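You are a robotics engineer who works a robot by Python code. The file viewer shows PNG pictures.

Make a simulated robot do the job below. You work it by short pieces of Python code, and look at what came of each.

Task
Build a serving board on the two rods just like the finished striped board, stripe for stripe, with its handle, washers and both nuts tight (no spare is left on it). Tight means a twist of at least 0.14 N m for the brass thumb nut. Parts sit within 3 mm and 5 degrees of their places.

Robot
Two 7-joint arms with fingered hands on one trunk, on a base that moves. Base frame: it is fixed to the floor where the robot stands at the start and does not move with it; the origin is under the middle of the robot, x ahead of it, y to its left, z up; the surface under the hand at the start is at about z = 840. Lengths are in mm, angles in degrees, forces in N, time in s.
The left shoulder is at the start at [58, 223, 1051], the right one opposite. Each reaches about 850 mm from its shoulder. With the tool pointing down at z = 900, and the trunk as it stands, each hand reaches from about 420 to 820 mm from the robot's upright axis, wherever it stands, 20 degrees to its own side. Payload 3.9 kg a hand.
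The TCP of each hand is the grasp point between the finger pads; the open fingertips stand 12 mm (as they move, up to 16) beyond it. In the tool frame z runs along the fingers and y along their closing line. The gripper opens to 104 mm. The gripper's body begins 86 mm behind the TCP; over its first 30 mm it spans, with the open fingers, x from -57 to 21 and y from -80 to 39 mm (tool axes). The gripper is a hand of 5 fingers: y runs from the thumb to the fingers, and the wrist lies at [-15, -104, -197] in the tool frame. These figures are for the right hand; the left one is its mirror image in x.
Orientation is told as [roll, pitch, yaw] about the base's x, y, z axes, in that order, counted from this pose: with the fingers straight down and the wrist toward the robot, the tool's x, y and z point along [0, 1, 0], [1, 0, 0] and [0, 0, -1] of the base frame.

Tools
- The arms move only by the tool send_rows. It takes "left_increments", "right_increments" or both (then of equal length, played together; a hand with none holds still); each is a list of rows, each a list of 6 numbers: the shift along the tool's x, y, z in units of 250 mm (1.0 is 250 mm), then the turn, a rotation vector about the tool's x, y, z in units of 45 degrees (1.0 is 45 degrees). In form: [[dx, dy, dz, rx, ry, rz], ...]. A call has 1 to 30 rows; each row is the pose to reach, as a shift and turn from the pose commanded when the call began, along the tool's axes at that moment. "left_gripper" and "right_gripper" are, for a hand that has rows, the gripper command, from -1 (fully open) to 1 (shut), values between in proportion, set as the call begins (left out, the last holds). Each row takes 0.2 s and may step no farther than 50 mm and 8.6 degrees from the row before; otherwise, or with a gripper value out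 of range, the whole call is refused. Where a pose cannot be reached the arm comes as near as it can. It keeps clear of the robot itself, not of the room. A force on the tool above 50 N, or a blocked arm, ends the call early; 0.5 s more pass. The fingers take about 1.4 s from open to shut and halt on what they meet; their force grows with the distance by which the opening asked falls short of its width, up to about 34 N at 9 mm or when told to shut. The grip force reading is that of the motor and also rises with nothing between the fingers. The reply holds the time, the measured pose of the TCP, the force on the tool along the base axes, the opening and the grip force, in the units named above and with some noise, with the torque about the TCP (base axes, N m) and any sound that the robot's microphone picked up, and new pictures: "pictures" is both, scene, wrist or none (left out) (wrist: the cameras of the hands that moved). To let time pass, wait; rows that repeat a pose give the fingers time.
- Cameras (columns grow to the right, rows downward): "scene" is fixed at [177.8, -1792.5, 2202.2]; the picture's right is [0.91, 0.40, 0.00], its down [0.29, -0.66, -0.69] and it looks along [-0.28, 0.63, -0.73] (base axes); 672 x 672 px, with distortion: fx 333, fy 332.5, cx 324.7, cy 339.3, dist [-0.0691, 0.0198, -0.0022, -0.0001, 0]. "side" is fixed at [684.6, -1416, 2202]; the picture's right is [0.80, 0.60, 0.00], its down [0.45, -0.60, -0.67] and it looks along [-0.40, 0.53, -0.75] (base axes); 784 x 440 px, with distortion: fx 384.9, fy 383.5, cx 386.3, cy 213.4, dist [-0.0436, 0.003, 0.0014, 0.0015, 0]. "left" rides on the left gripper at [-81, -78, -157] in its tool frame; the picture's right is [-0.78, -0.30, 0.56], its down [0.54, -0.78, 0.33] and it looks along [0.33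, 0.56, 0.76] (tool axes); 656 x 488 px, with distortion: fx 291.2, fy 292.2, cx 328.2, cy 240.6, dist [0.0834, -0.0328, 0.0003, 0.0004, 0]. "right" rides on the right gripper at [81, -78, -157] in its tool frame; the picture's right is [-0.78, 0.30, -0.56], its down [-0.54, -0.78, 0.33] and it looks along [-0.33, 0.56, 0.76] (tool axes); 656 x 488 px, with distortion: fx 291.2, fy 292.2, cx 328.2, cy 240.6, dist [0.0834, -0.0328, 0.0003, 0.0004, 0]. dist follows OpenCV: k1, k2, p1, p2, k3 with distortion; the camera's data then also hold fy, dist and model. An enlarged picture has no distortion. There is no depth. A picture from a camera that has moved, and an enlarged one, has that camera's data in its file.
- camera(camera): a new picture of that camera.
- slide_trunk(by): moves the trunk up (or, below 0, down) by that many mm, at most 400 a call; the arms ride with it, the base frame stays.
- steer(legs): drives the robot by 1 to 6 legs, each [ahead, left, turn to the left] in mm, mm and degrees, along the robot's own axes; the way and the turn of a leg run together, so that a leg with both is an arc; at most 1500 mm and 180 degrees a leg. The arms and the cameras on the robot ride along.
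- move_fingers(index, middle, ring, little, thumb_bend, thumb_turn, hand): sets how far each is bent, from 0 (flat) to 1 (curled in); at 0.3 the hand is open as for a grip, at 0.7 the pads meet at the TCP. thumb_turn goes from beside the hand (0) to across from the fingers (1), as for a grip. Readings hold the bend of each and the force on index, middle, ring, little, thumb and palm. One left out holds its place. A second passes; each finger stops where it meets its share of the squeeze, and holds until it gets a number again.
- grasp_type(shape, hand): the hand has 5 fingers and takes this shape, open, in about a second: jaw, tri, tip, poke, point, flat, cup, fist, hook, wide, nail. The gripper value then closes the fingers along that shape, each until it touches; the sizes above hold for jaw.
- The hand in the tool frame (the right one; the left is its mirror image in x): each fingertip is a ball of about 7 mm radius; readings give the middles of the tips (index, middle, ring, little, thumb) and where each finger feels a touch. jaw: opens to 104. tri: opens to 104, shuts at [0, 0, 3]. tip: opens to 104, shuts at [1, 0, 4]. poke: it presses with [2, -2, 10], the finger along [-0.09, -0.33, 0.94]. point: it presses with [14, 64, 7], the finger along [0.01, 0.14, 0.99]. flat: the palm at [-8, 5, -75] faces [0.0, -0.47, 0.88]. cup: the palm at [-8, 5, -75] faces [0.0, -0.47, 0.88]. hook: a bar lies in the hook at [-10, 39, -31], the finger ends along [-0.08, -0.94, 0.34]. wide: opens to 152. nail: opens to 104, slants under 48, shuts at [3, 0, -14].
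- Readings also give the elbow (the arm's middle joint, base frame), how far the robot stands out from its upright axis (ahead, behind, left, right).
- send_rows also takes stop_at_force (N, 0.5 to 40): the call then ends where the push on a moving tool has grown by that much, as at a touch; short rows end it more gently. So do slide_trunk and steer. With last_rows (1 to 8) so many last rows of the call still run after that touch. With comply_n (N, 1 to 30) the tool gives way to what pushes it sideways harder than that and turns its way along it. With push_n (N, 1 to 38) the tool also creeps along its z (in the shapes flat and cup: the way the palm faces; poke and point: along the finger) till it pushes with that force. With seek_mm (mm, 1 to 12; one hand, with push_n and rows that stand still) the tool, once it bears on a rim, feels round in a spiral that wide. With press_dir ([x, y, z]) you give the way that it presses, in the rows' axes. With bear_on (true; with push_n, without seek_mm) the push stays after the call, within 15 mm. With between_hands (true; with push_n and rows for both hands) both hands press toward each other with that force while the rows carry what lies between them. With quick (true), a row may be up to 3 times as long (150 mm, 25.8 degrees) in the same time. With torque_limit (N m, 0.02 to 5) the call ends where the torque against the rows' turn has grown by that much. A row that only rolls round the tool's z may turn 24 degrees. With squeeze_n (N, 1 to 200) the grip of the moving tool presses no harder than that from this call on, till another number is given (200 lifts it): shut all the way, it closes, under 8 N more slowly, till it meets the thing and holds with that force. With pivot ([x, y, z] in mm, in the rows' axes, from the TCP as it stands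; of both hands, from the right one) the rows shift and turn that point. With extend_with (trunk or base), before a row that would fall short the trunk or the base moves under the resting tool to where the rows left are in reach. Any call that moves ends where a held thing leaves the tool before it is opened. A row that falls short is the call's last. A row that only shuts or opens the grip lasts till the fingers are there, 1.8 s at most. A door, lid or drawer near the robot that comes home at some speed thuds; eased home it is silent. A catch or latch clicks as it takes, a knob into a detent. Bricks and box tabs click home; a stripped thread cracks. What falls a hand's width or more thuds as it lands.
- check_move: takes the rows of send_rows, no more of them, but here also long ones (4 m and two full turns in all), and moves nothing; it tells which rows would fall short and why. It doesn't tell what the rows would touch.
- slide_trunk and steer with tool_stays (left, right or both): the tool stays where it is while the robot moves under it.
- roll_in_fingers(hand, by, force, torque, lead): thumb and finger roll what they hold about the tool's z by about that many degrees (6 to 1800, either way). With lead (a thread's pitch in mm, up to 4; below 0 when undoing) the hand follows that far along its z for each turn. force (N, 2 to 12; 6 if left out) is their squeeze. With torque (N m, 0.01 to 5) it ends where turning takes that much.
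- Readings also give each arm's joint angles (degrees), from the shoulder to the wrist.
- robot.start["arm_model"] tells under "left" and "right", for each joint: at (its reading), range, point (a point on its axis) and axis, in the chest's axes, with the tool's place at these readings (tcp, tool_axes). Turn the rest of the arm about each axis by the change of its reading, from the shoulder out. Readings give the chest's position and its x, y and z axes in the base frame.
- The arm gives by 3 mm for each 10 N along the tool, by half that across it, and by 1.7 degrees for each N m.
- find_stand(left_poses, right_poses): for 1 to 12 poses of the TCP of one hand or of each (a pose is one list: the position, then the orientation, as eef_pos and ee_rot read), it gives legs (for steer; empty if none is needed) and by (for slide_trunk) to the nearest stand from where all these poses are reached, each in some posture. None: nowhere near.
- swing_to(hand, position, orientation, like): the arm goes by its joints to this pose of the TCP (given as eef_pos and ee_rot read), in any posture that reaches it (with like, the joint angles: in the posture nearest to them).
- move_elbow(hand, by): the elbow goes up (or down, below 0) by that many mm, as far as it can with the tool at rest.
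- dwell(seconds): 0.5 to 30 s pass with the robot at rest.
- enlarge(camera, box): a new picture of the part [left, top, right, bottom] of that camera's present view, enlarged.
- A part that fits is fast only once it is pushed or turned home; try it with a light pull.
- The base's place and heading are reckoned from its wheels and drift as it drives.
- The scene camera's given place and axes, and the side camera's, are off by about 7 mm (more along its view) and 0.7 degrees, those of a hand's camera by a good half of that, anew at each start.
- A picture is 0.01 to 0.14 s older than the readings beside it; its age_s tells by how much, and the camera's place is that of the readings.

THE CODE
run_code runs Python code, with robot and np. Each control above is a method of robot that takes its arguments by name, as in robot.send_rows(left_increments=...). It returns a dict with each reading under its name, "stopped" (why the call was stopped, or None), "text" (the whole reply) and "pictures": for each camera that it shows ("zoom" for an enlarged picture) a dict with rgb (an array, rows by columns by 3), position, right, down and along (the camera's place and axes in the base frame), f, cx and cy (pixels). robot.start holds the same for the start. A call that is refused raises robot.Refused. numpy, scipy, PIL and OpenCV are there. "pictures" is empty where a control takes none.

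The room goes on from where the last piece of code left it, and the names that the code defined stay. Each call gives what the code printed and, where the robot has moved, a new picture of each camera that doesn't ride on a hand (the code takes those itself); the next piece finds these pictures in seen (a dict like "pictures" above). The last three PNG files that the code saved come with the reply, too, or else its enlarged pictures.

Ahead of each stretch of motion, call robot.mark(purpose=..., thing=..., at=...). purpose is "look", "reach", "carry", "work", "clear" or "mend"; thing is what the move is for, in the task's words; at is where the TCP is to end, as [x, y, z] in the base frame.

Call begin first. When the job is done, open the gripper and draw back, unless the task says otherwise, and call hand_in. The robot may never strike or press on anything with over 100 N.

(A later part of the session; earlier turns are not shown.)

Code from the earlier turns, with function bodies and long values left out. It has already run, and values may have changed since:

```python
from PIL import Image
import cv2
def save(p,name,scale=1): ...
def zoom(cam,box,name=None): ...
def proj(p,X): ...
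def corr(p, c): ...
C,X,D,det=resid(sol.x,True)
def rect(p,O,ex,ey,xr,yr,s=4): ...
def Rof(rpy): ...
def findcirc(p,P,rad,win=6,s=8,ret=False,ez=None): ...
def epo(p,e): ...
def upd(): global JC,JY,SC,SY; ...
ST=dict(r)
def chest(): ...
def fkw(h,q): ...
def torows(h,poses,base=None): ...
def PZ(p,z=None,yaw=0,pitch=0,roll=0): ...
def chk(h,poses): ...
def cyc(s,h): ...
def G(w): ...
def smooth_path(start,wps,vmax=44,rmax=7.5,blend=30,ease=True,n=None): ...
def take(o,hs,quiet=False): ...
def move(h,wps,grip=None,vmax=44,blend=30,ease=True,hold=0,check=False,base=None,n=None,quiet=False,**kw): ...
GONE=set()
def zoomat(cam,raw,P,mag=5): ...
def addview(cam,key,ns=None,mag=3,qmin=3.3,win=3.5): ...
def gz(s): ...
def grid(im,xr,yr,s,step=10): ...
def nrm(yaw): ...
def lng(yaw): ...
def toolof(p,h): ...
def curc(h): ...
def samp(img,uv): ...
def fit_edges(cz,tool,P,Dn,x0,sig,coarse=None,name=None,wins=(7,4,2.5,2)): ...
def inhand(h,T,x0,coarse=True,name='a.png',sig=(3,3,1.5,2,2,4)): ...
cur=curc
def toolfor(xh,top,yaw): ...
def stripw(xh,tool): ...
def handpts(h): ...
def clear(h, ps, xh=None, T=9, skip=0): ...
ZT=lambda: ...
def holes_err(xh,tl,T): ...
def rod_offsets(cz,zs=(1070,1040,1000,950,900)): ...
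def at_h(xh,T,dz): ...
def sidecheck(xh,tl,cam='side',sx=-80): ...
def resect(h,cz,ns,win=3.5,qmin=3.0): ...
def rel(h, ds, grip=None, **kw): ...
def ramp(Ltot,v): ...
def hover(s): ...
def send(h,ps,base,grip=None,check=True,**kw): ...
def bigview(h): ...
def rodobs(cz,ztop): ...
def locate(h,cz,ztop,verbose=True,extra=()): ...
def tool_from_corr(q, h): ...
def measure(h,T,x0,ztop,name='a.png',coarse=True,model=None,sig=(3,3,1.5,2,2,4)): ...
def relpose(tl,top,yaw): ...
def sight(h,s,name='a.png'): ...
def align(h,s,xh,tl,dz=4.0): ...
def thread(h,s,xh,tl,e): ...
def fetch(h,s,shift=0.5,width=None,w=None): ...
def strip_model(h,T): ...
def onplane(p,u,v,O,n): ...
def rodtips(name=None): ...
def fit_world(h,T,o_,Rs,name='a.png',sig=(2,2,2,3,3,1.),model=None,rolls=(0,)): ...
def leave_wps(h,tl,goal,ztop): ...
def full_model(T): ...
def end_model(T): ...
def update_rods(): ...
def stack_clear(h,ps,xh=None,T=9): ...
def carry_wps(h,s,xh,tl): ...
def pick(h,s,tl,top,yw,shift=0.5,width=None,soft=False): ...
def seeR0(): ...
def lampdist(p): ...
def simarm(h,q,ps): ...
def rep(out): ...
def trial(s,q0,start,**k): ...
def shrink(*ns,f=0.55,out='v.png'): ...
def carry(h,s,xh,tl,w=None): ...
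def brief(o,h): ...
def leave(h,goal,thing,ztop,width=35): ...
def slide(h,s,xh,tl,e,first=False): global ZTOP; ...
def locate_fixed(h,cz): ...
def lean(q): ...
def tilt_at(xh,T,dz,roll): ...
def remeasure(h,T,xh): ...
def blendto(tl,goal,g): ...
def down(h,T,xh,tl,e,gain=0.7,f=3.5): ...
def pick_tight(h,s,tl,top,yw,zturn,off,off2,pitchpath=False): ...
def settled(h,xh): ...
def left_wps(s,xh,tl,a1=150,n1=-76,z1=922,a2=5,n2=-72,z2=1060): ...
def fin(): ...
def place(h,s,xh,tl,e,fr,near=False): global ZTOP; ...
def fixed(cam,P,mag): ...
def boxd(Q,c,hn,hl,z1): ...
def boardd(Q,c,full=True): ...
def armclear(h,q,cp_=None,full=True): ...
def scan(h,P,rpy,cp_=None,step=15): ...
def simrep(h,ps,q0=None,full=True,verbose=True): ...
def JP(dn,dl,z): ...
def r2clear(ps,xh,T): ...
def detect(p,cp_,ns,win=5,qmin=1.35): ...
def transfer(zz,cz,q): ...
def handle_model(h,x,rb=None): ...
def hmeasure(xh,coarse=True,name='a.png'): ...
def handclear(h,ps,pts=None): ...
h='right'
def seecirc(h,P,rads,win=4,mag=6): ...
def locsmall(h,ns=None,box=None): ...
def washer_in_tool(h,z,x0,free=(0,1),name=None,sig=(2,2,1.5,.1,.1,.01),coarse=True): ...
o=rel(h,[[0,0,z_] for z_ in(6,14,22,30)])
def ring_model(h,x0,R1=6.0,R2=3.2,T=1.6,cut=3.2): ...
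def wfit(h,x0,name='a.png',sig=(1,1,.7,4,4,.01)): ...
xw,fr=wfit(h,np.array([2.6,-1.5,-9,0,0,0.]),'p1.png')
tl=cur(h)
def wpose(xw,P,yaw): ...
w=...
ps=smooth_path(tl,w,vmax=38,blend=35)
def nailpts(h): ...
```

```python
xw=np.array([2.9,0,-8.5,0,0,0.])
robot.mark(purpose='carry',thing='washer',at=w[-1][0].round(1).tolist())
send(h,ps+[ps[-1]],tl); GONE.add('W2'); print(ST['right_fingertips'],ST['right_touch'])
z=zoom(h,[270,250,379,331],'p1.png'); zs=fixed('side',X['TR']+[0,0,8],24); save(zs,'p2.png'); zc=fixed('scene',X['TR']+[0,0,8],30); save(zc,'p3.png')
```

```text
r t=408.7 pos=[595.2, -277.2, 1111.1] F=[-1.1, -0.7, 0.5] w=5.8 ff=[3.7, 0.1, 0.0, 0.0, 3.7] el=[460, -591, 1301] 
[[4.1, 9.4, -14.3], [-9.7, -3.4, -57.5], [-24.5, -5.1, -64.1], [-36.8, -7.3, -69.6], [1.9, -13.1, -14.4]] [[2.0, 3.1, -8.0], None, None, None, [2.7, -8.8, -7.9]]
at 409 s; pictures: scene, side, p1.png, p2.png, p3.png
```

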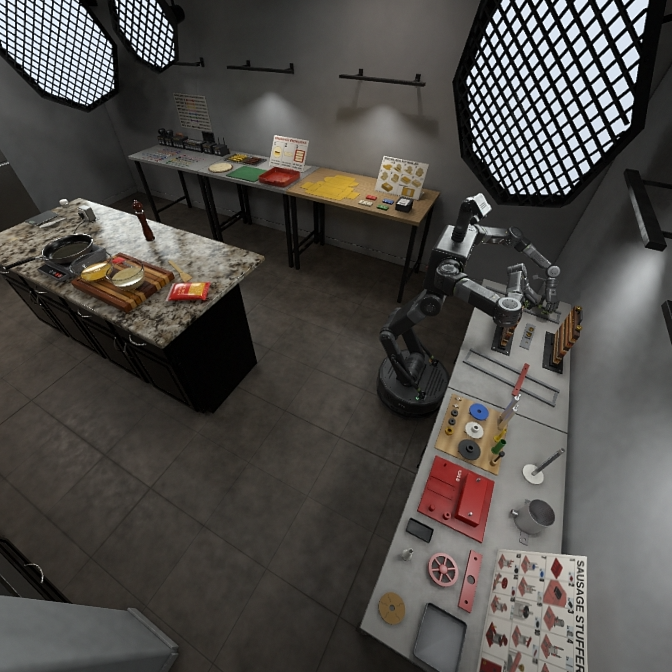

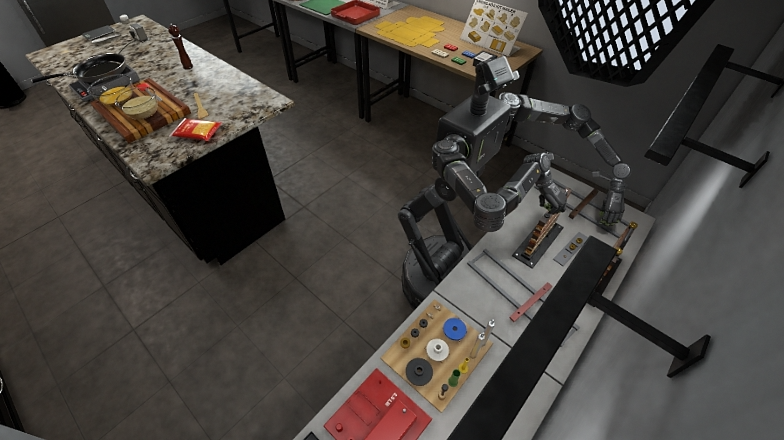

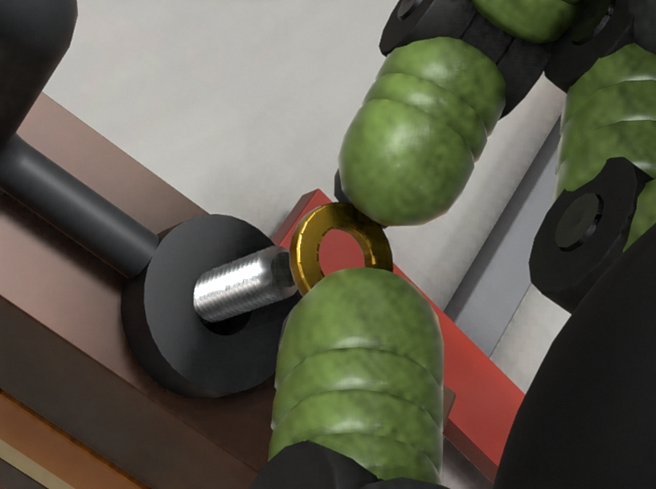

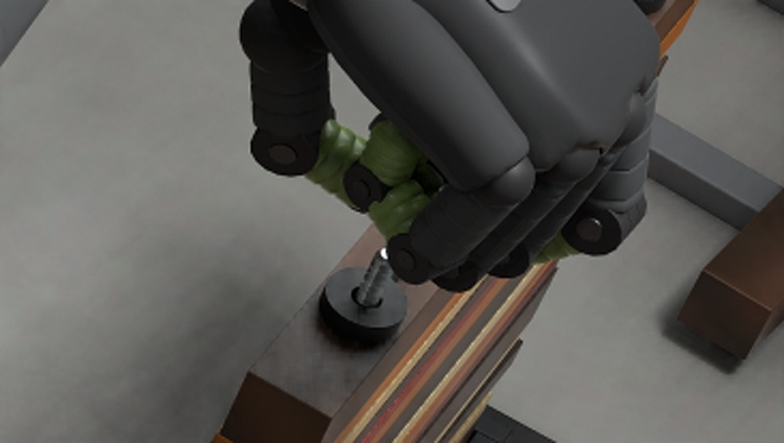

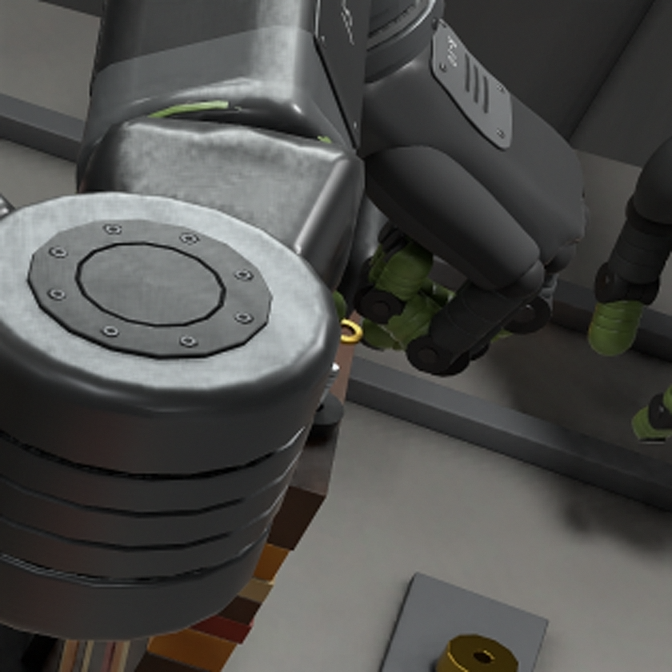

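```python
def ring_model(h,x0,R1=6.0,R2=3.2,T=1.6):
    sg=1 if h=='right' else -1; c=np.array([81.*sg,-78,-157])-x0[:3]; cu=c[:2]/np.linalg.norm(c[:2]); P=[];D=[]
    for r,m in((R1,64),(R2,36)):
        for a in np.arange(m)*2*np.pi/m:
            e=np.array([np.cos(a),np.sin(a),0]); p=r*e; t=[-e[1],e[0],0]; d=np.degrees(np.arctan2(e[1],e[0]*sg))%360
            if r>5 and not(d<78 or d>318 or 140<d<168): continue
            if r<5 and not(d<165 or d>345): continue
            f=e[:2]@cu
            P.append(p+[0,0,T] if (f>0)==(r>5) else p); D.append(t)
    return np.array(P),np.array(D)
def rodfit(zq,k,z0=1096,z1=1106):
    img=np.sqrt(np.asarray(zq['rgb']).astype(np.float32)); v=X[k]-np.array(zq['position']); v[2]=0; v/=np.linalg.norm(v); e=np.array([-v[1],v[0],0])
    ts=np.arange(-6,6.01,0.05); Q=np.array([X[k][0],X[k][1],0])+ts[None,:,None]*e+np.arange(z0,z1,.25)[:,None,None]*np.array([0,0,1.])
    pr=samp(img,proj(zq,Q.reshape(-1,3)).reshape(*Q.shape[:2],2)).mean(0); g=np.r_[[0]*3,np.linalg.norm(pr[6:]-pr[:-6],axis=1),[0]*3]
    best=max(((np.sqrt(g[i]*g[i+w_]),i,w_) for w_ in range(110,126) for i in range(len(g)-w_)))
    return ts[best[1]]+best[2]*.025,best[2]*.05,e
zb,cz=bigview(h); q=locate(h,cz,1200); tlq=tool_from_corr(q,h)
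z=zoom(h,[270,250,379,331]); zq=transfer(corr(z,C[h]),cz,q)
print('rod lateral',rodfit(zq,'TR',1098,1105)); r=findcirc(zq,[X['TR'][0],X['TR'][1],1093],10.5,3); print('eye',r[0]-X['TR'],r[1])
for z0 in(-8.5,-10,-11.3):
    x0=np.array([2.9-(z0+8.5)*.53,(z0+8.5)*.53,z0,0,0,0]); P,Dn=ring_model(h,x0)
    x,fr=fit_edges(zq,tlq,P,Dn,x0,np.array([1,1,.01,4,4,.01]),(np.arange(-1.6,1.7,.2),np.arange(-1.6,1.7,.2),[0]),'p1.png',wins=(5,3,2.5)); o_,Rs=stripw(x,tlq); print(x.round(2),round(fr,2),(o_-X['TR']).round(2))
    print('   scene px',proj(zc,o_+[0,0,-.3]).round(1),proj(zc,X['TR']).round(1))
im=rect(zc,o_*[1,1,0]+[0,0,1120],[1,0,0],[0,1,0],(-15,15),(-22,12),20); Image.fromarray(grid(im,(-15,15),(-22,12),20,5)).save('p2.png'); print(o_)
v=np.asarray(zq['rgb']).copy(); 
for zz_ in(1093,1100,1109.6):
    for a in np.arange(0,360,20):
        uv=proj(zq,[X['TR'][0]+3*np.cos(np.radians(a)),X['TR'][1]+3*np.sin(np.radians(a)),zz_])[0]; cv2.circle(v,(int(uv[0]),int(uv[1])),1,(0,255,0),-1)
Image.fromarray(v).resize((1312,976)).save('p3.png')
```

```text
locate shift [-0.89, 0.1, -0.53] rot [-0.05, -0.04, 0.05] circles 3 / 3 rod {'TL': (0, 0), 'TR': (0, 0)}
rod lateral (np.float64(-0.07500000000001039), 5.95, array([0.7, 0.7, 0. ]))
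eye [  0.2  -1.7 -16.6] 2.3080833
[ 3.   0.3 -8.5 -4.5 -1.3 -0. ] 0.59 [-0.9 -0.6 11.8]
   scene px [[343.9 340.3]] [[331.5 365.6]]
[  3.7  -0.4 -10.   -3.5  -0.5   0. ] 0.57 [-1.6  0.1 13.3]
   scene px [[343.6 335.1]] [[331.5 365.6]]
[  4.3  -1.  -11.3  -3.   -0.5  -0. ] 0.64 [-2.3  0.7 14.6]
   scene px [[343.2 330.6]] [[331.5 365.6]]
[ 592.7 -273.9 1124.3]
at 409 s; pictures: p1.png, p2.png, p3.png
```

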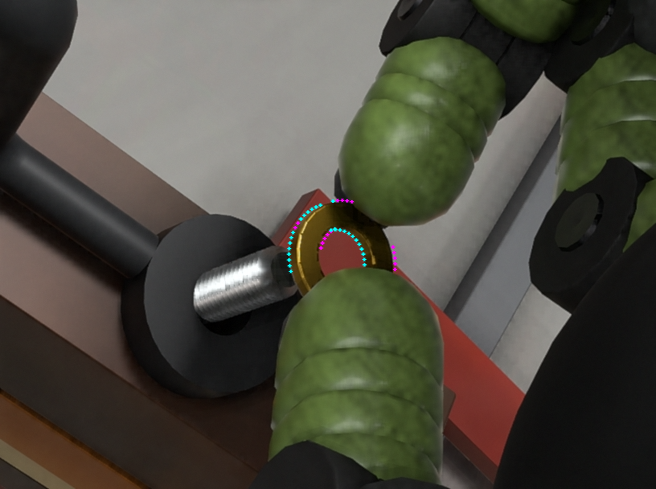

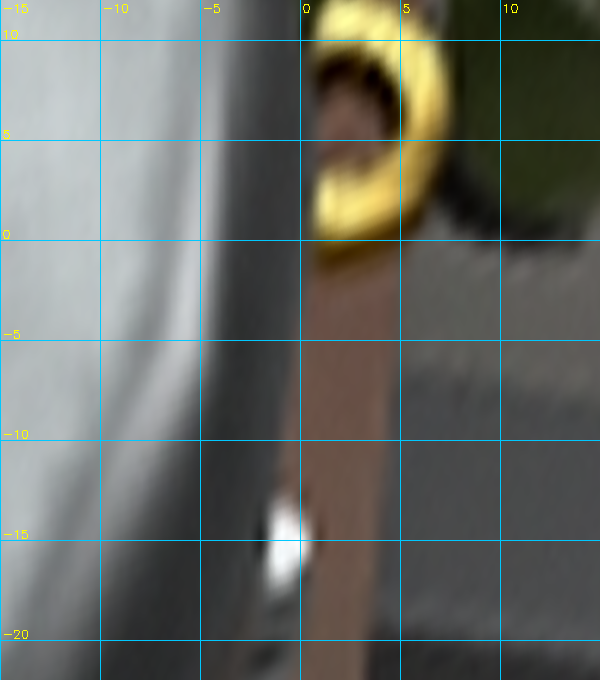

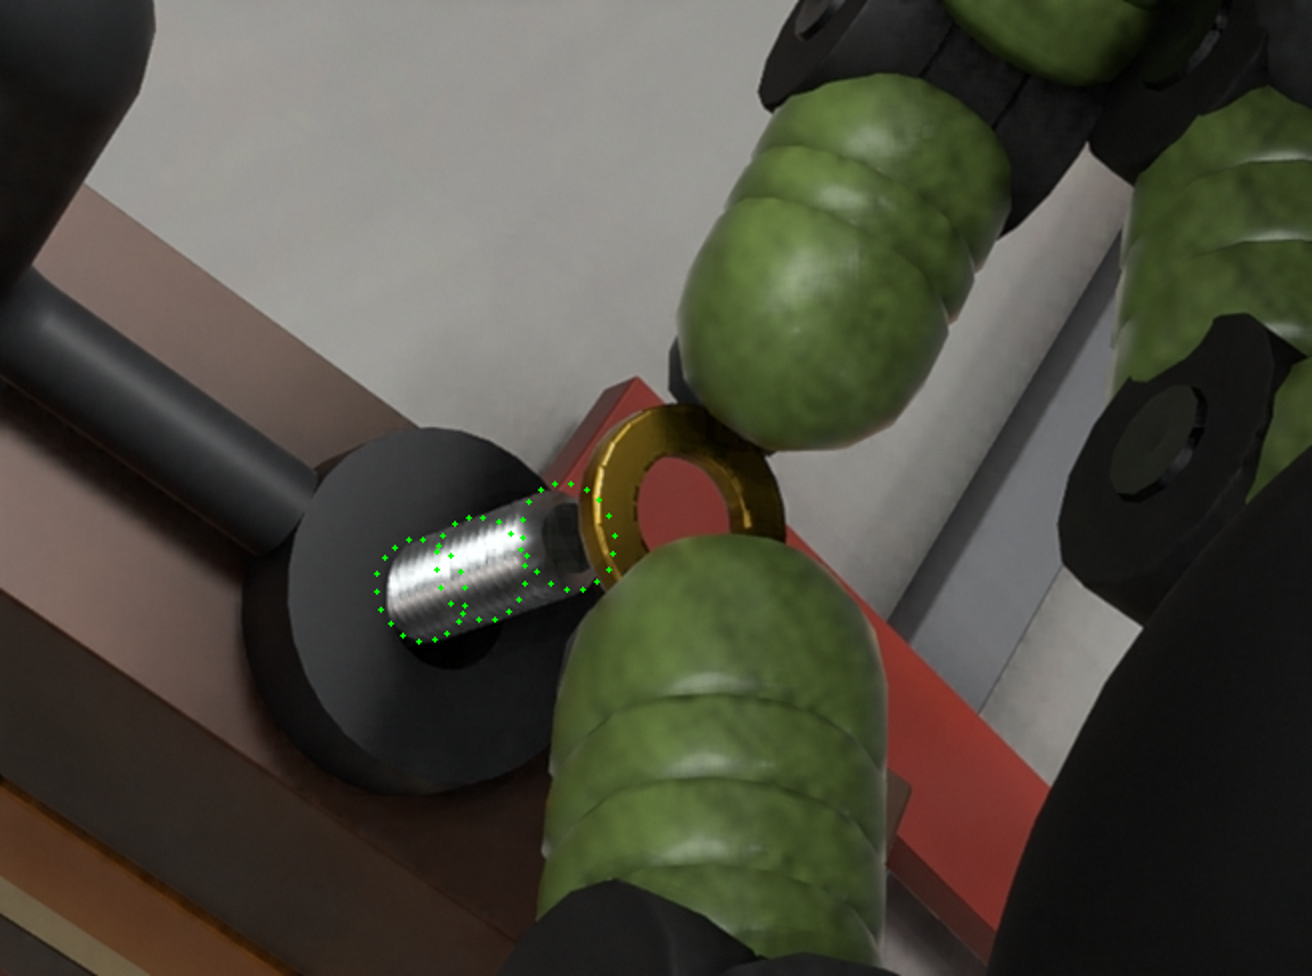

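```python
xw=np.array([4.2,-1.0,-11.3,-3,-.5,0])
def wmeas(h,k,xw,name='a.png',z0=1096,z1=1102):
    zb,cz=bigview(h); q=locate(h,cz,1200); tlq=tool_from_corr(q,h)
    z=zoom(h,[270,250,379,331]); zq=transfer(corr(z,C[h]),cz,q); lat,wd,e=rodfit(zq,k,z0,z1)
    P,Dn=ring_model(h,xw,R1=5.85,R2=3.2); x,fr=fit_edges(zq,tlq,P,Dn,xw,np.array([.5,.5,.01,2,2,.01]),None,name,wins=(5,3,2.5)); o_,Rs=stripw(x,tlq)
    d=o_-X[k]-(e*lat if abs(lat)<.8 else 0); print('  washer',x.round(2).tolist(),round(fr,2),'rod lat',round(lat,2),round(wd,2),'top of washer from tip',d.round(2).tolist()); return x,d,zq
try:
    o=rel(h,[[1.8,-.6,-5],[2.2,-.7,-10]])
    x,d,zq=wmeas(h,'TR',xw)
    zc=fixed('scene',X['TR']+[0,0,4],30); im=rect(zc,X['TR']+[0,0,d[2]],[1,0,0],[0,1,0],(-12,12),(-14,10),20); Image.fromarray(grid(im,(-12,12),(-14,10),20,2)).save('b.png')
finally: fin()
```

```text
r t=409.4 pos=[598.3, -277.0, 1101.6] F=[-0.2, 0.3, -0.9] w=5.8 ff=[3.7, 0.1, 0.1, 0.0, 3.7] el=[461, -594, 1298] 
  locate shift [-0.22, -0.57, 0.11] rot [0.02, -0.07, 0.07] circles 3 / 4 rod {'TL': (0, 0), 'TR': (0, 0)}
  washer [4.5, -1.1, -11.3, -2.83, -1.33, -0.0] 0.89 rod lat -0.03 5.95 top of washer from tip [0.57, 0.52, 4.54]
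at 409 s; pictures: scene, side, v.png
```

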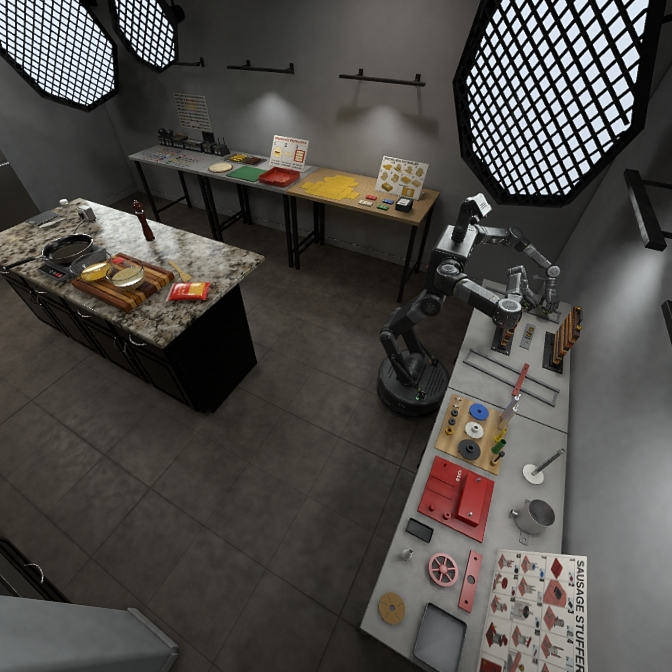

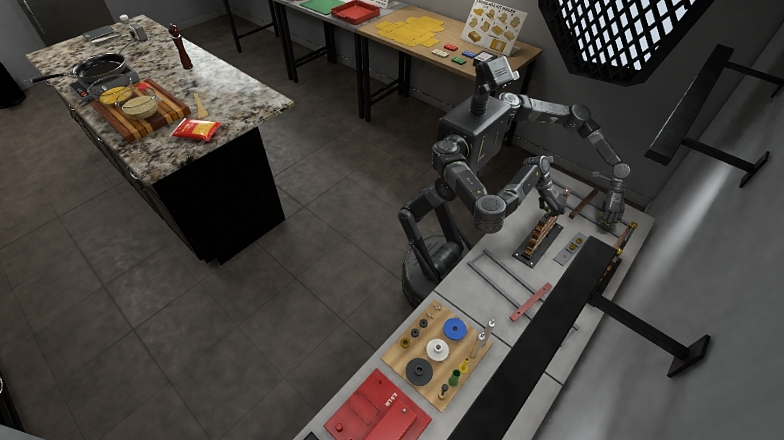

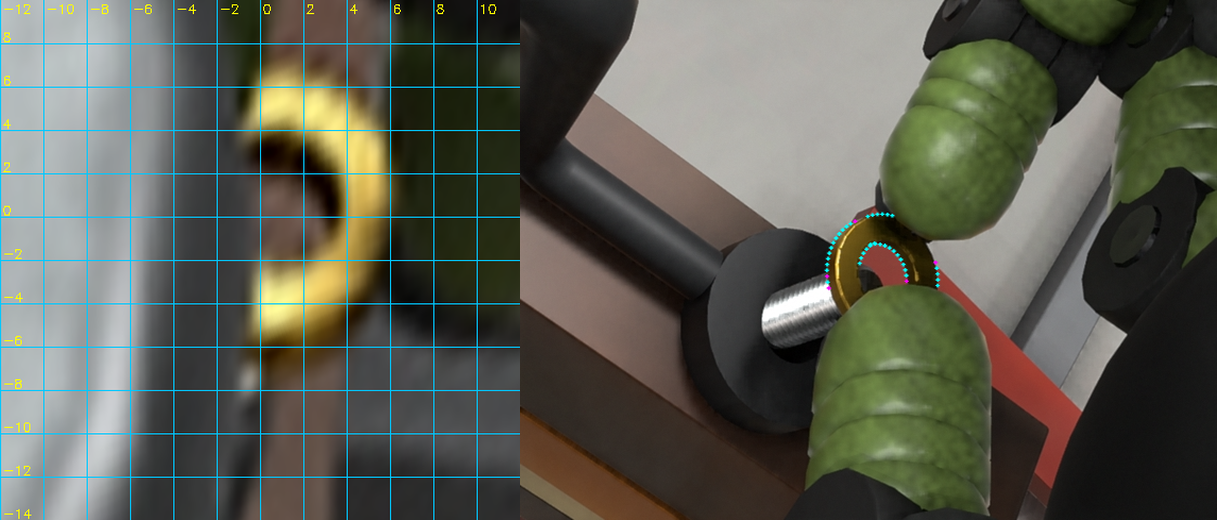

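```python
try:
    o=rel(h,[[-.35,-.35,-2],[-.4,-.4,-4],[-.4,-.4,-6],[-.4,-.4,-8.5]],stop_at_force=2); print(o.get('right_touch'))
    xw=x; x,d,zq=wmeas(h,'TR',xw,z0=1094,z1=1098); save(zq,'b.png')
finally: fin()
```

```text
r t=410.5 pos=[598.1, -277.9, 1092.2] F=[0.1, 0.6, -0.2] w=5.8 ff=[3.7, 0.0, 0.0, 0.0, 3.7] el=[464, -598, 1291] 
[[2.6, 2.7, -8.6], None, None, None, [1.2, -8.5, -8.7]]
  locate shift [-0.69, -1.42, -0.46] rot [-0.01, 0.02, -0.03] circles 3 / 3 rod {'TL': (0, 0), 'TR': (0, 0)}
  washer [4.5, -0.99, -11.3, 2.31, -2.41, -0.0] 0.8 rod lat -0.3 6.2 top of washer from tip [0.03, -0.23, -4.51]
at 411 s; pictures: scene, side, v.png
```

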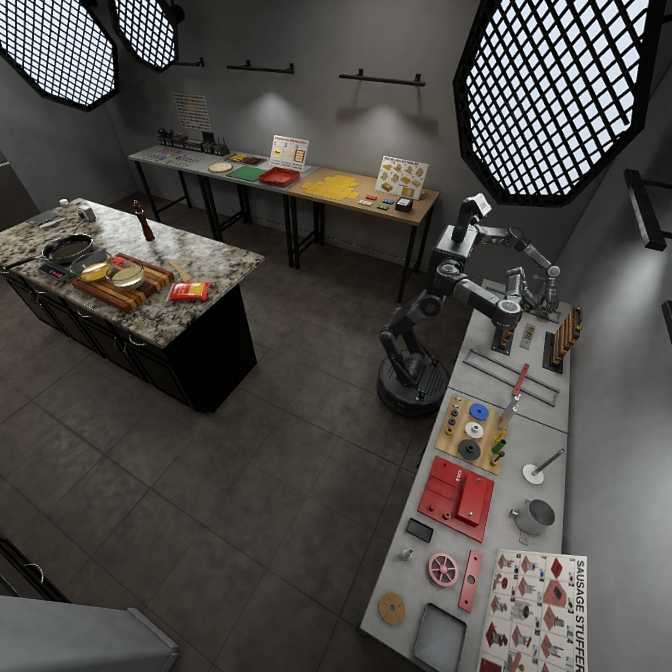

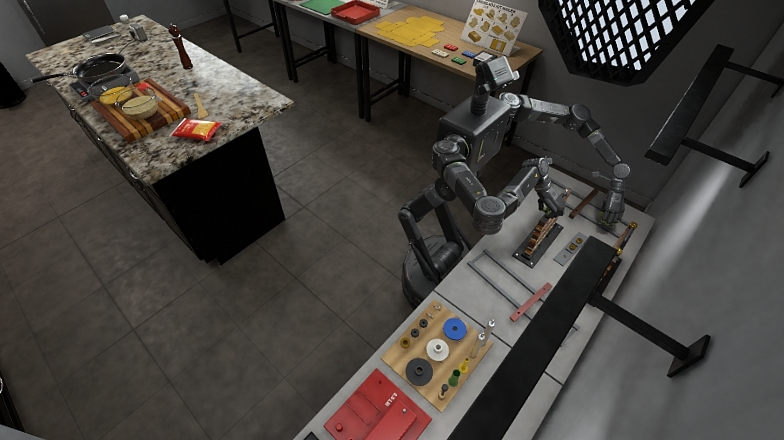

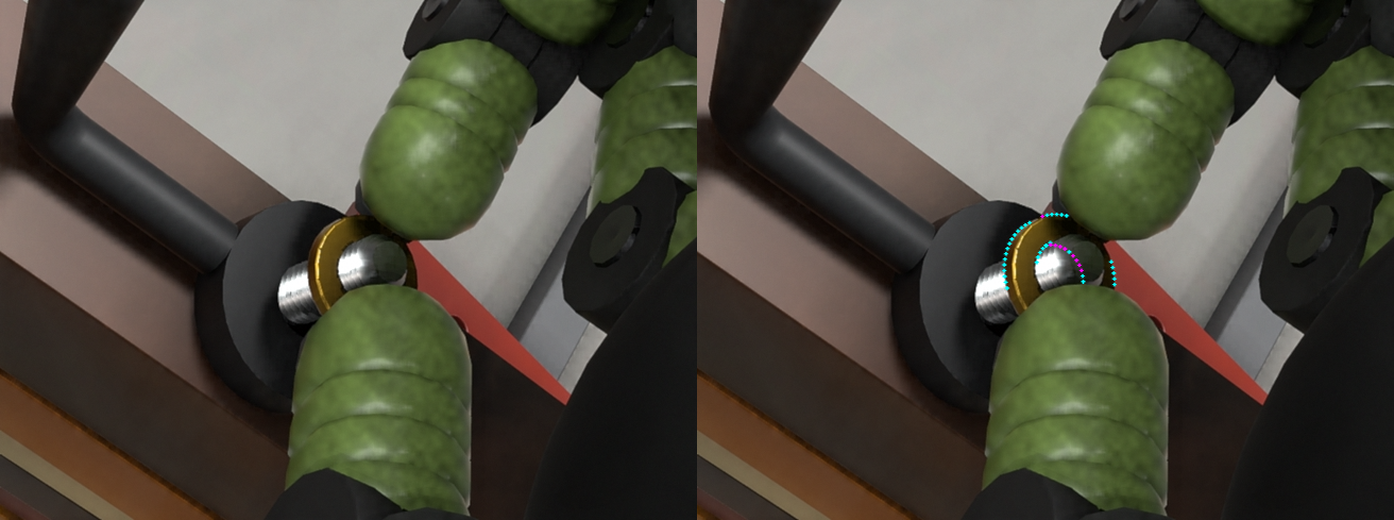

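```python
cp=np.array(ST['chest position'],float); tl=cur(h); print(cp,ST['right_joint angles'])
for yw in(92,95,100):
    goal=wpose(np.array([2.6,0,-11.3]),X['W1']+[0,0,14],yw)
    w=[(tl[0]+[0,0,30],tl[1]),PZ([668,-288,1135],None,25),PZ([740,-275,1080],None,62),PZ([742,-240,950],None,yw-3),wpose(np.array([2.6,0,-11.3]),X['W1']+[2,-2,40],yw),goal]
    ps=smooth_path(tl,w,vmax=44,blend=30); print(yw,len(ps),handclear(h,ps[2:],nailpts(h))); simrep(h,[tl]+ps+[wpose(np.array([2.6,0,-11.3]),X['W1'],yw)])
```

```text
[ 173.4 -182.1 1268.5] [94.4, 33.3, -89.9, 126.4, 57.1, -88.6, 88.6]
92 17 [19.0, 41.0]
  sim {'fore': 20, 'cam': 19, 'ref': 51, 'lamp': 463, 'err': 0.0, 'jm': 18, 'q': [63.0, 4.0, -78.0, 38.0, 104.0, -62.0, -77.0], 'el': [486.0, -436.0, 1125.0]}
95 17 [23.0, 37.0]
  sim {'fore': 18, 'cam': 24, 'ref': 47, 'lamp': 463, 'err': 0.0, 'jm': 18, 'q': [64.0, 2.0, -78.0, 34.0, 105.0, -64.0, -82.0], 'el': [488.0, -426.0, 1127.0]}
100 18 [29.0, 30.0]
  sim {'fore': 9, 'cam': 32, 'ref': 40, 'lamp': 463, 'err': 0.0, 'jm': 18, 'q': [65.0, -1.0, -77.0, 26.0, 106.0, -68.0, -90.0], 'el': [491.0, -404.0, 1133.0]}
at 411 s; pictures: none, as the robot has not moved
```

```python
yw=93; xn=np.array([3.3,0,-11.3])
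goal=wpose(xn,X['W1']+[1,-1,26],yw)
w=[(tl[0]+[0,0,30],tl[1]),PZ([668,-288,1135],None,25),PZ([740,-275,1080],None,62),PZ([742,-240,950],None,yw-3),goal]
ps=smooth_path(tl,w,vmax=44,blend=30)
robot.mark(purpose='clear',thing='washer',at=goal[0].round(1).tolist())
send(h,[tl,tl]+ps,tl,grip=G(17),squeeze_n=200); print(ST['right_fingertips'],ST['right_joint angles'])
print(armclear('right',np.array(ST['right_joint angles']),np.array(ST['chest position'])))
q,tl,t=locsmall('right',['J2','J4','N1','N2','K1']); r=findcirc(q,X['W1'],5.9,6); print(r[0]-X['W1'],r[1]); print(tl[0],'washer in tool',(tl[1].T@(r[0]-tl[0])).round(2))
zoom(h,[250,210,414,332],'p1.png'); save(fixed('side',X['TR']+[0,0,-10],22),'p2.png')
```

```text
r t=415.3 pos=[732.2, -208.1, 864.7] F=[-0.2, 0.4, -0.2] w=17.5 ff=[0.0, 0.1, 0.0, 0.0, 0.1] el=[488, -448, 1138] 
[[2.9, 15.8, -14.0], [-9.7, -4.0, -47.7], [-24.7, -7.1, -55.5], [-35.5, -7.6, -61.8], [3.4, -16.2, -14.9]] [66.0, 6.0, -79.8, 42.1, 104.7, -62.8, -74.7]
{'fore': 27, 'cam': 24, 'ref': 53, 'lamp': 609, 'el': [492.0, -446.0, 1138.0]}
  loc [1.16, -0.32, -1.01] [-0.03, 0.01, -0.02] {'J2': [-0.0, 0.2], 'N1': [0.1, -0.1]}
[0.4 0.8 0. ] 3.0931296
[ 731.3 -209.6  865. ] washer in tool [ 4.6  3.  14.4]
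at 415 s; pictures: scene, side, p1.png, p2.png
```

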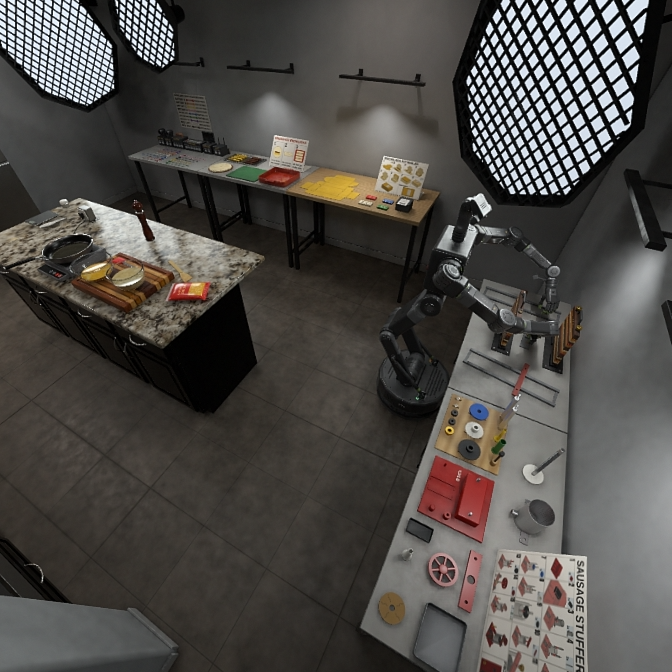

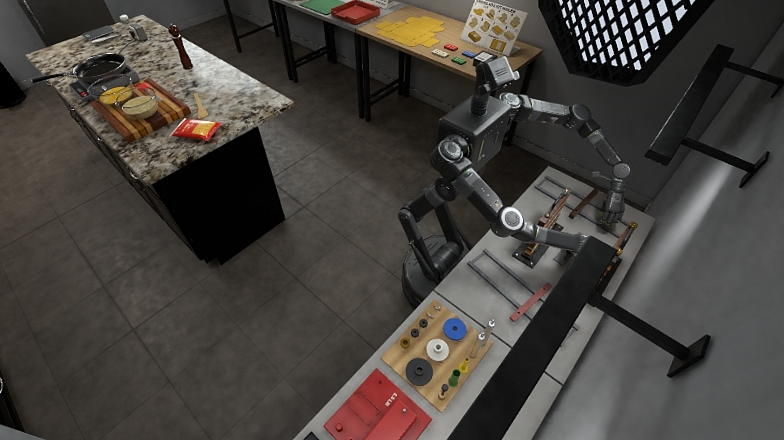

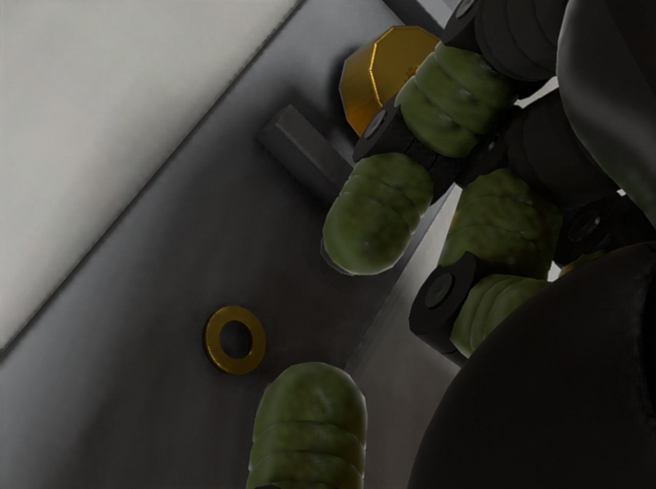

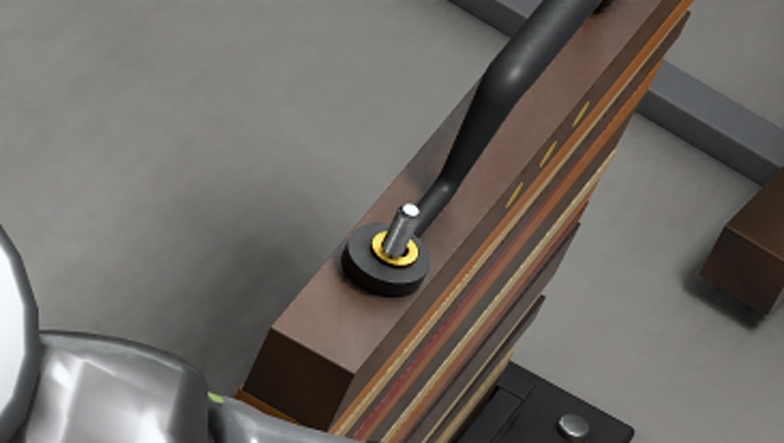

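```python
X['W1']=r[0].copy()
robot.mark(purpose='reach',thing='washer',at=(X['W1']-[0,0,11.3]).round(1).tolist())
o=take(robot.send_rows(right_increments=[[x_/250,y/250,z/250,a/45,0,0] for x_,y,z,a in((.4,.8,8,-.8),(.8,1.5,17,-1.6),(.8,1.5,22.5,-1.8))],pivot=[3,0,-10],stop_at_force=3),[h])
q,tl,t=locsmall('right',['J2','J4','N1','N2','W1']); wt=tl[1].T@(X['W1']-tl[0]); print(tl[0],'washer in tool',wt.round(2))
print(armclear('right',np.array(ST['right_joint angles']),np.array(ST['chest position'])))
dx=float(np.clip(wt[0]-3.8,-1.5,1.5))*.7; assert abs(wt[1]-1.5)<2.2
o=take(robot.send_rows(right_increments=[[dx/250,0,0,0,0,0]]*7,push_n=3),[h]); print(ST['right_fingertips'],o.get('right_touch'),o.get('right_mean force'))
z=zoom(h,[275,225,385,307],'p1.png')
```

```text
r t=416.6 pos=[730.5, -204.9, 842.1] F=[0.1, -1.2, 2.0] w=17.6 ff=[2.5, 0.0, 0.0, 0.1, 0.1] el=[486, -434, 1127] 
  loc [0.44, -0.88, -0.38] [-0.01, -0.0, 0.0] {'W1': [-0.0, 0.0]}
[ 729.9 -207.5  844.2] washer in tool [ 3.4  1.1 -6.3]
{'fore': 23, 'cam': 25, 'ref': 53, 'lamp': 629, 'el': [488.0, -432.0, 1126.0]}
r t=418.2 pos=[730.1, -204.7, 842.0] F=[-1.0, 0.0, 3.5] w=17.4 ff=[3.7, 0.1, 0.1, 0.0, 0.0] el=[485, -433, 1126] 
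[[3.0, 15.2, -12.7], [-9.7, -4.0, -47.7], [-24.7, -7.1, -55.5], [-35.5, -7.6, -61.8], [3.4, -16.2, -14.9]] [[-0.2, 34.8, -12.8], None, None, None, None] [0.08, -1.34, 2.92]
at 418 s; pictures: scene, side, p1.png
```

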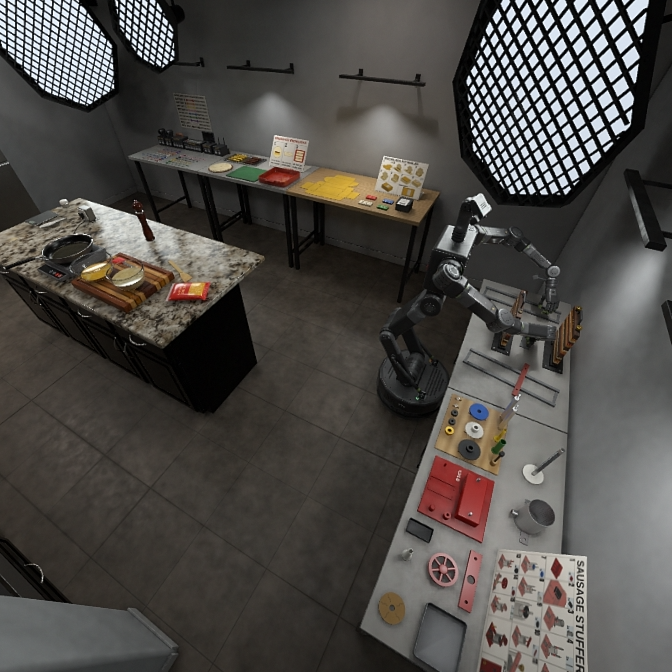

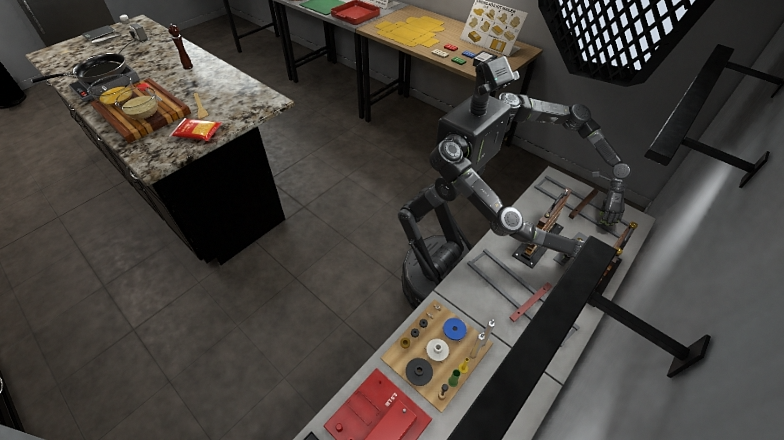

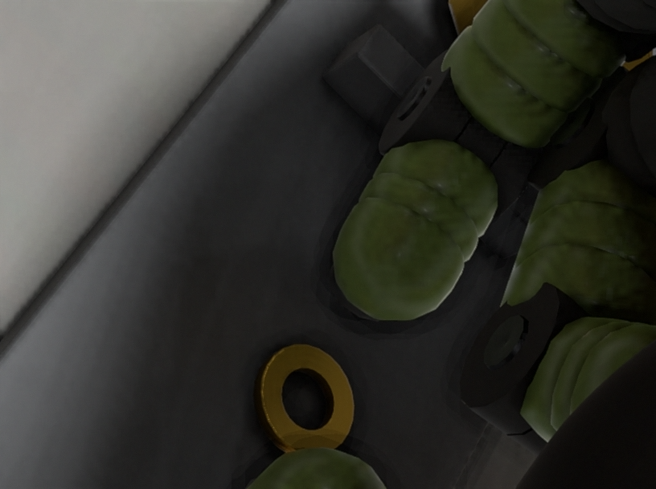

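```python
robot.mark(purpose='mend',thing='washer',at=(X['W1']-[0,4,11.3]).round(1).tolist())
o=take(robot.send_rows(right_increments=[[0,-1.5/250,-1.6/250,0,0,0],[-.3/250,-4/250,-1/250,-.5/45,0,0],[-.3/250,-4/250,1.5/250,-.5/45,0,0]],pivot=[3,0,-10]),[h])
o=take(robot.send_rows(right_increments=[[0,0,0,0,0,0]]*6,push_n=3),[h]); print(ST['right_fingertips'],o.get('right_touch'),o.get('right_mean force'))
z=zoom(h,[275,225,385,307],'p1.png')
```

```text
r t=419.1 pos=[730.2, -209.0, 839.1] F=[0.4, 0.5, 0.1] w=18.2 ff=[0.0, 0.0, 0.0, 0.0, 0.0] el=[486, -440, 1125] 
r t=420.7 pos=[730.7, -208.8, 839.0] F=[0.1, -0.1, 3.0] w=18.1 ff=[0.0, 0.0, 0.0, 0.0, 3.7] el=[488, -436, 1122] 
[[3.1, 16.7, -13.3], [-9.7, -4.0, -47.7], [-24.7, -7.1, -55.5], [-35.5, -7.6, -61.8], [2.4, -15.3, -15.4]] [None, None, None, None, [0.9, -17.0, -7.7]] [-0.1, -0.66, 2.76]
at 421 s; pictures: scene, side, p1.png
```

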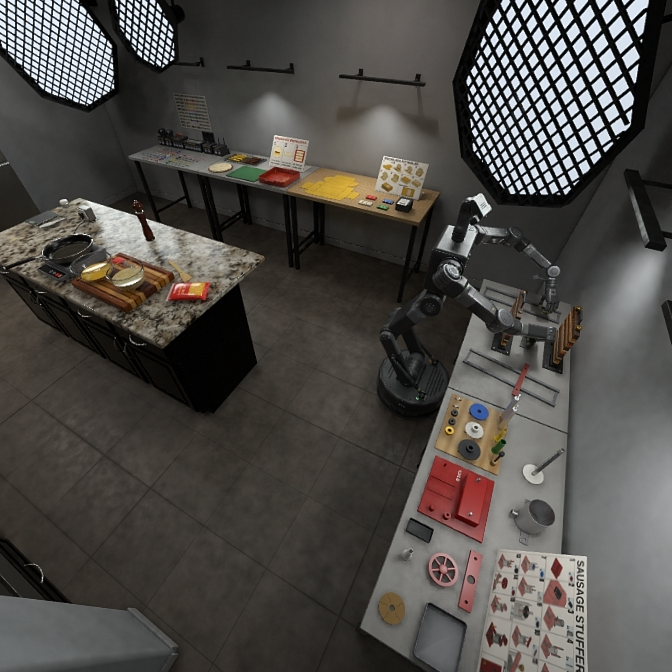

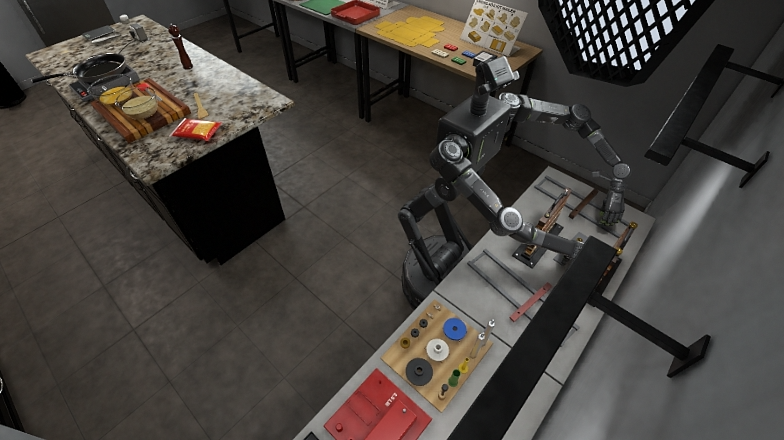

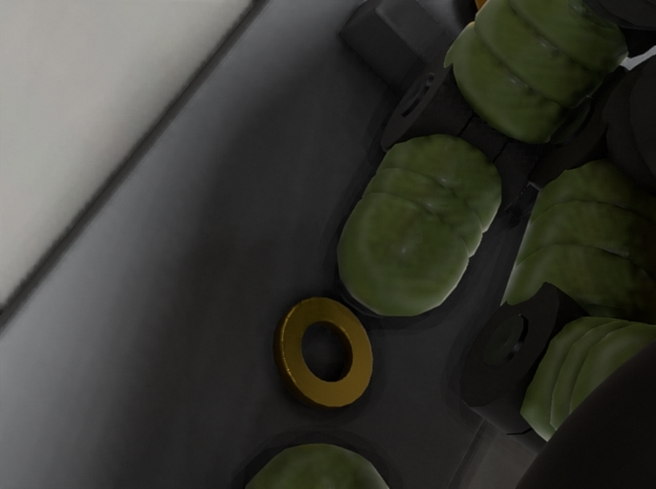

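```python
cz=corr(z,C[h]); tl=toolof(z,h); print((tl[1].T@(onplane(cz,325,351,tl[0]+tl[1]@[0,0,-10.5],tl[1][:,2])-tl[0])).round(1))
robot.mark(purpose='reach',thing='washer',at=tl[0].round(1).tolist())
o=take(robot.send_rows(right_increments=[[0,0,0,.8/45,0,0]]*5,pivot=[3,-12,-7],right_gripper=1,squeeze_n=5,push_n=3),[h]); print(ST['right_fingertips'],o.get('right_touch'),o.get('right_mean force'),ST['right_ee_rot'])
z=zoom(h,[295,262,377,323],'p1.png')
assert 4<ST['right_gripper_width']<12 and min(ST['right_finger forces'][0],ST['right_finger forces'][4])>2.5
robot.mark(purpose='carry',thing='washer',at=(X['TL']+[0,0,-16]).round(1).tolist())
o=rel(h,[[0,0,z_] for z_ in(6,14,22,30)]); print(ST['right_fingertips'],o.get('right_touch'))
z=zoom(h,[295,262,377,323],'p2.png')
```

```text
[  4.6   5.2 -10.5]
r t=422.2 pos=[731.5, -209.5, 839.9] F=[0.6, 0.0, 3.1] w=5.5 ff=[6.4, 0.0, 0.1, 0.0, 4.3] el=[486, -435, 1123] 
[[3.6, 8.5, -14.2], [-8.1, -4.0, -53.0], [-24.5, -6.6, -61.0], [-35.9, -8.0, -66.4], [3.1, -12.5, -14.4]] [[4.9, 6.2, -6.9], None, None, None, [2.5, -7.5, -8.5]] [0.31, 0.35, 2.71] [-0.1, -1.5, 93.1]
r t=423.7 pos=[731.5, -209.0, 867.4] F=[0.3, -0.3, -0.6] w=4.8 ff=[3.7, 0.0, 0.0, 0.1, 3.9] el=[486, -453, 1134] 
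[[3.4, 8.5, -13.1], [-8.0, -3.3, -57.4], [-25.4, -5.1, -62.9], [-37.1, -6.4, -69.3], [2.2, -13.5, -15.2]] [[2.5, 4.0, -7.2], None, None, None, [2.4, -7.7, -7.5]]
at 424 s; pictures: scene, side, p1.png, p2.png
```

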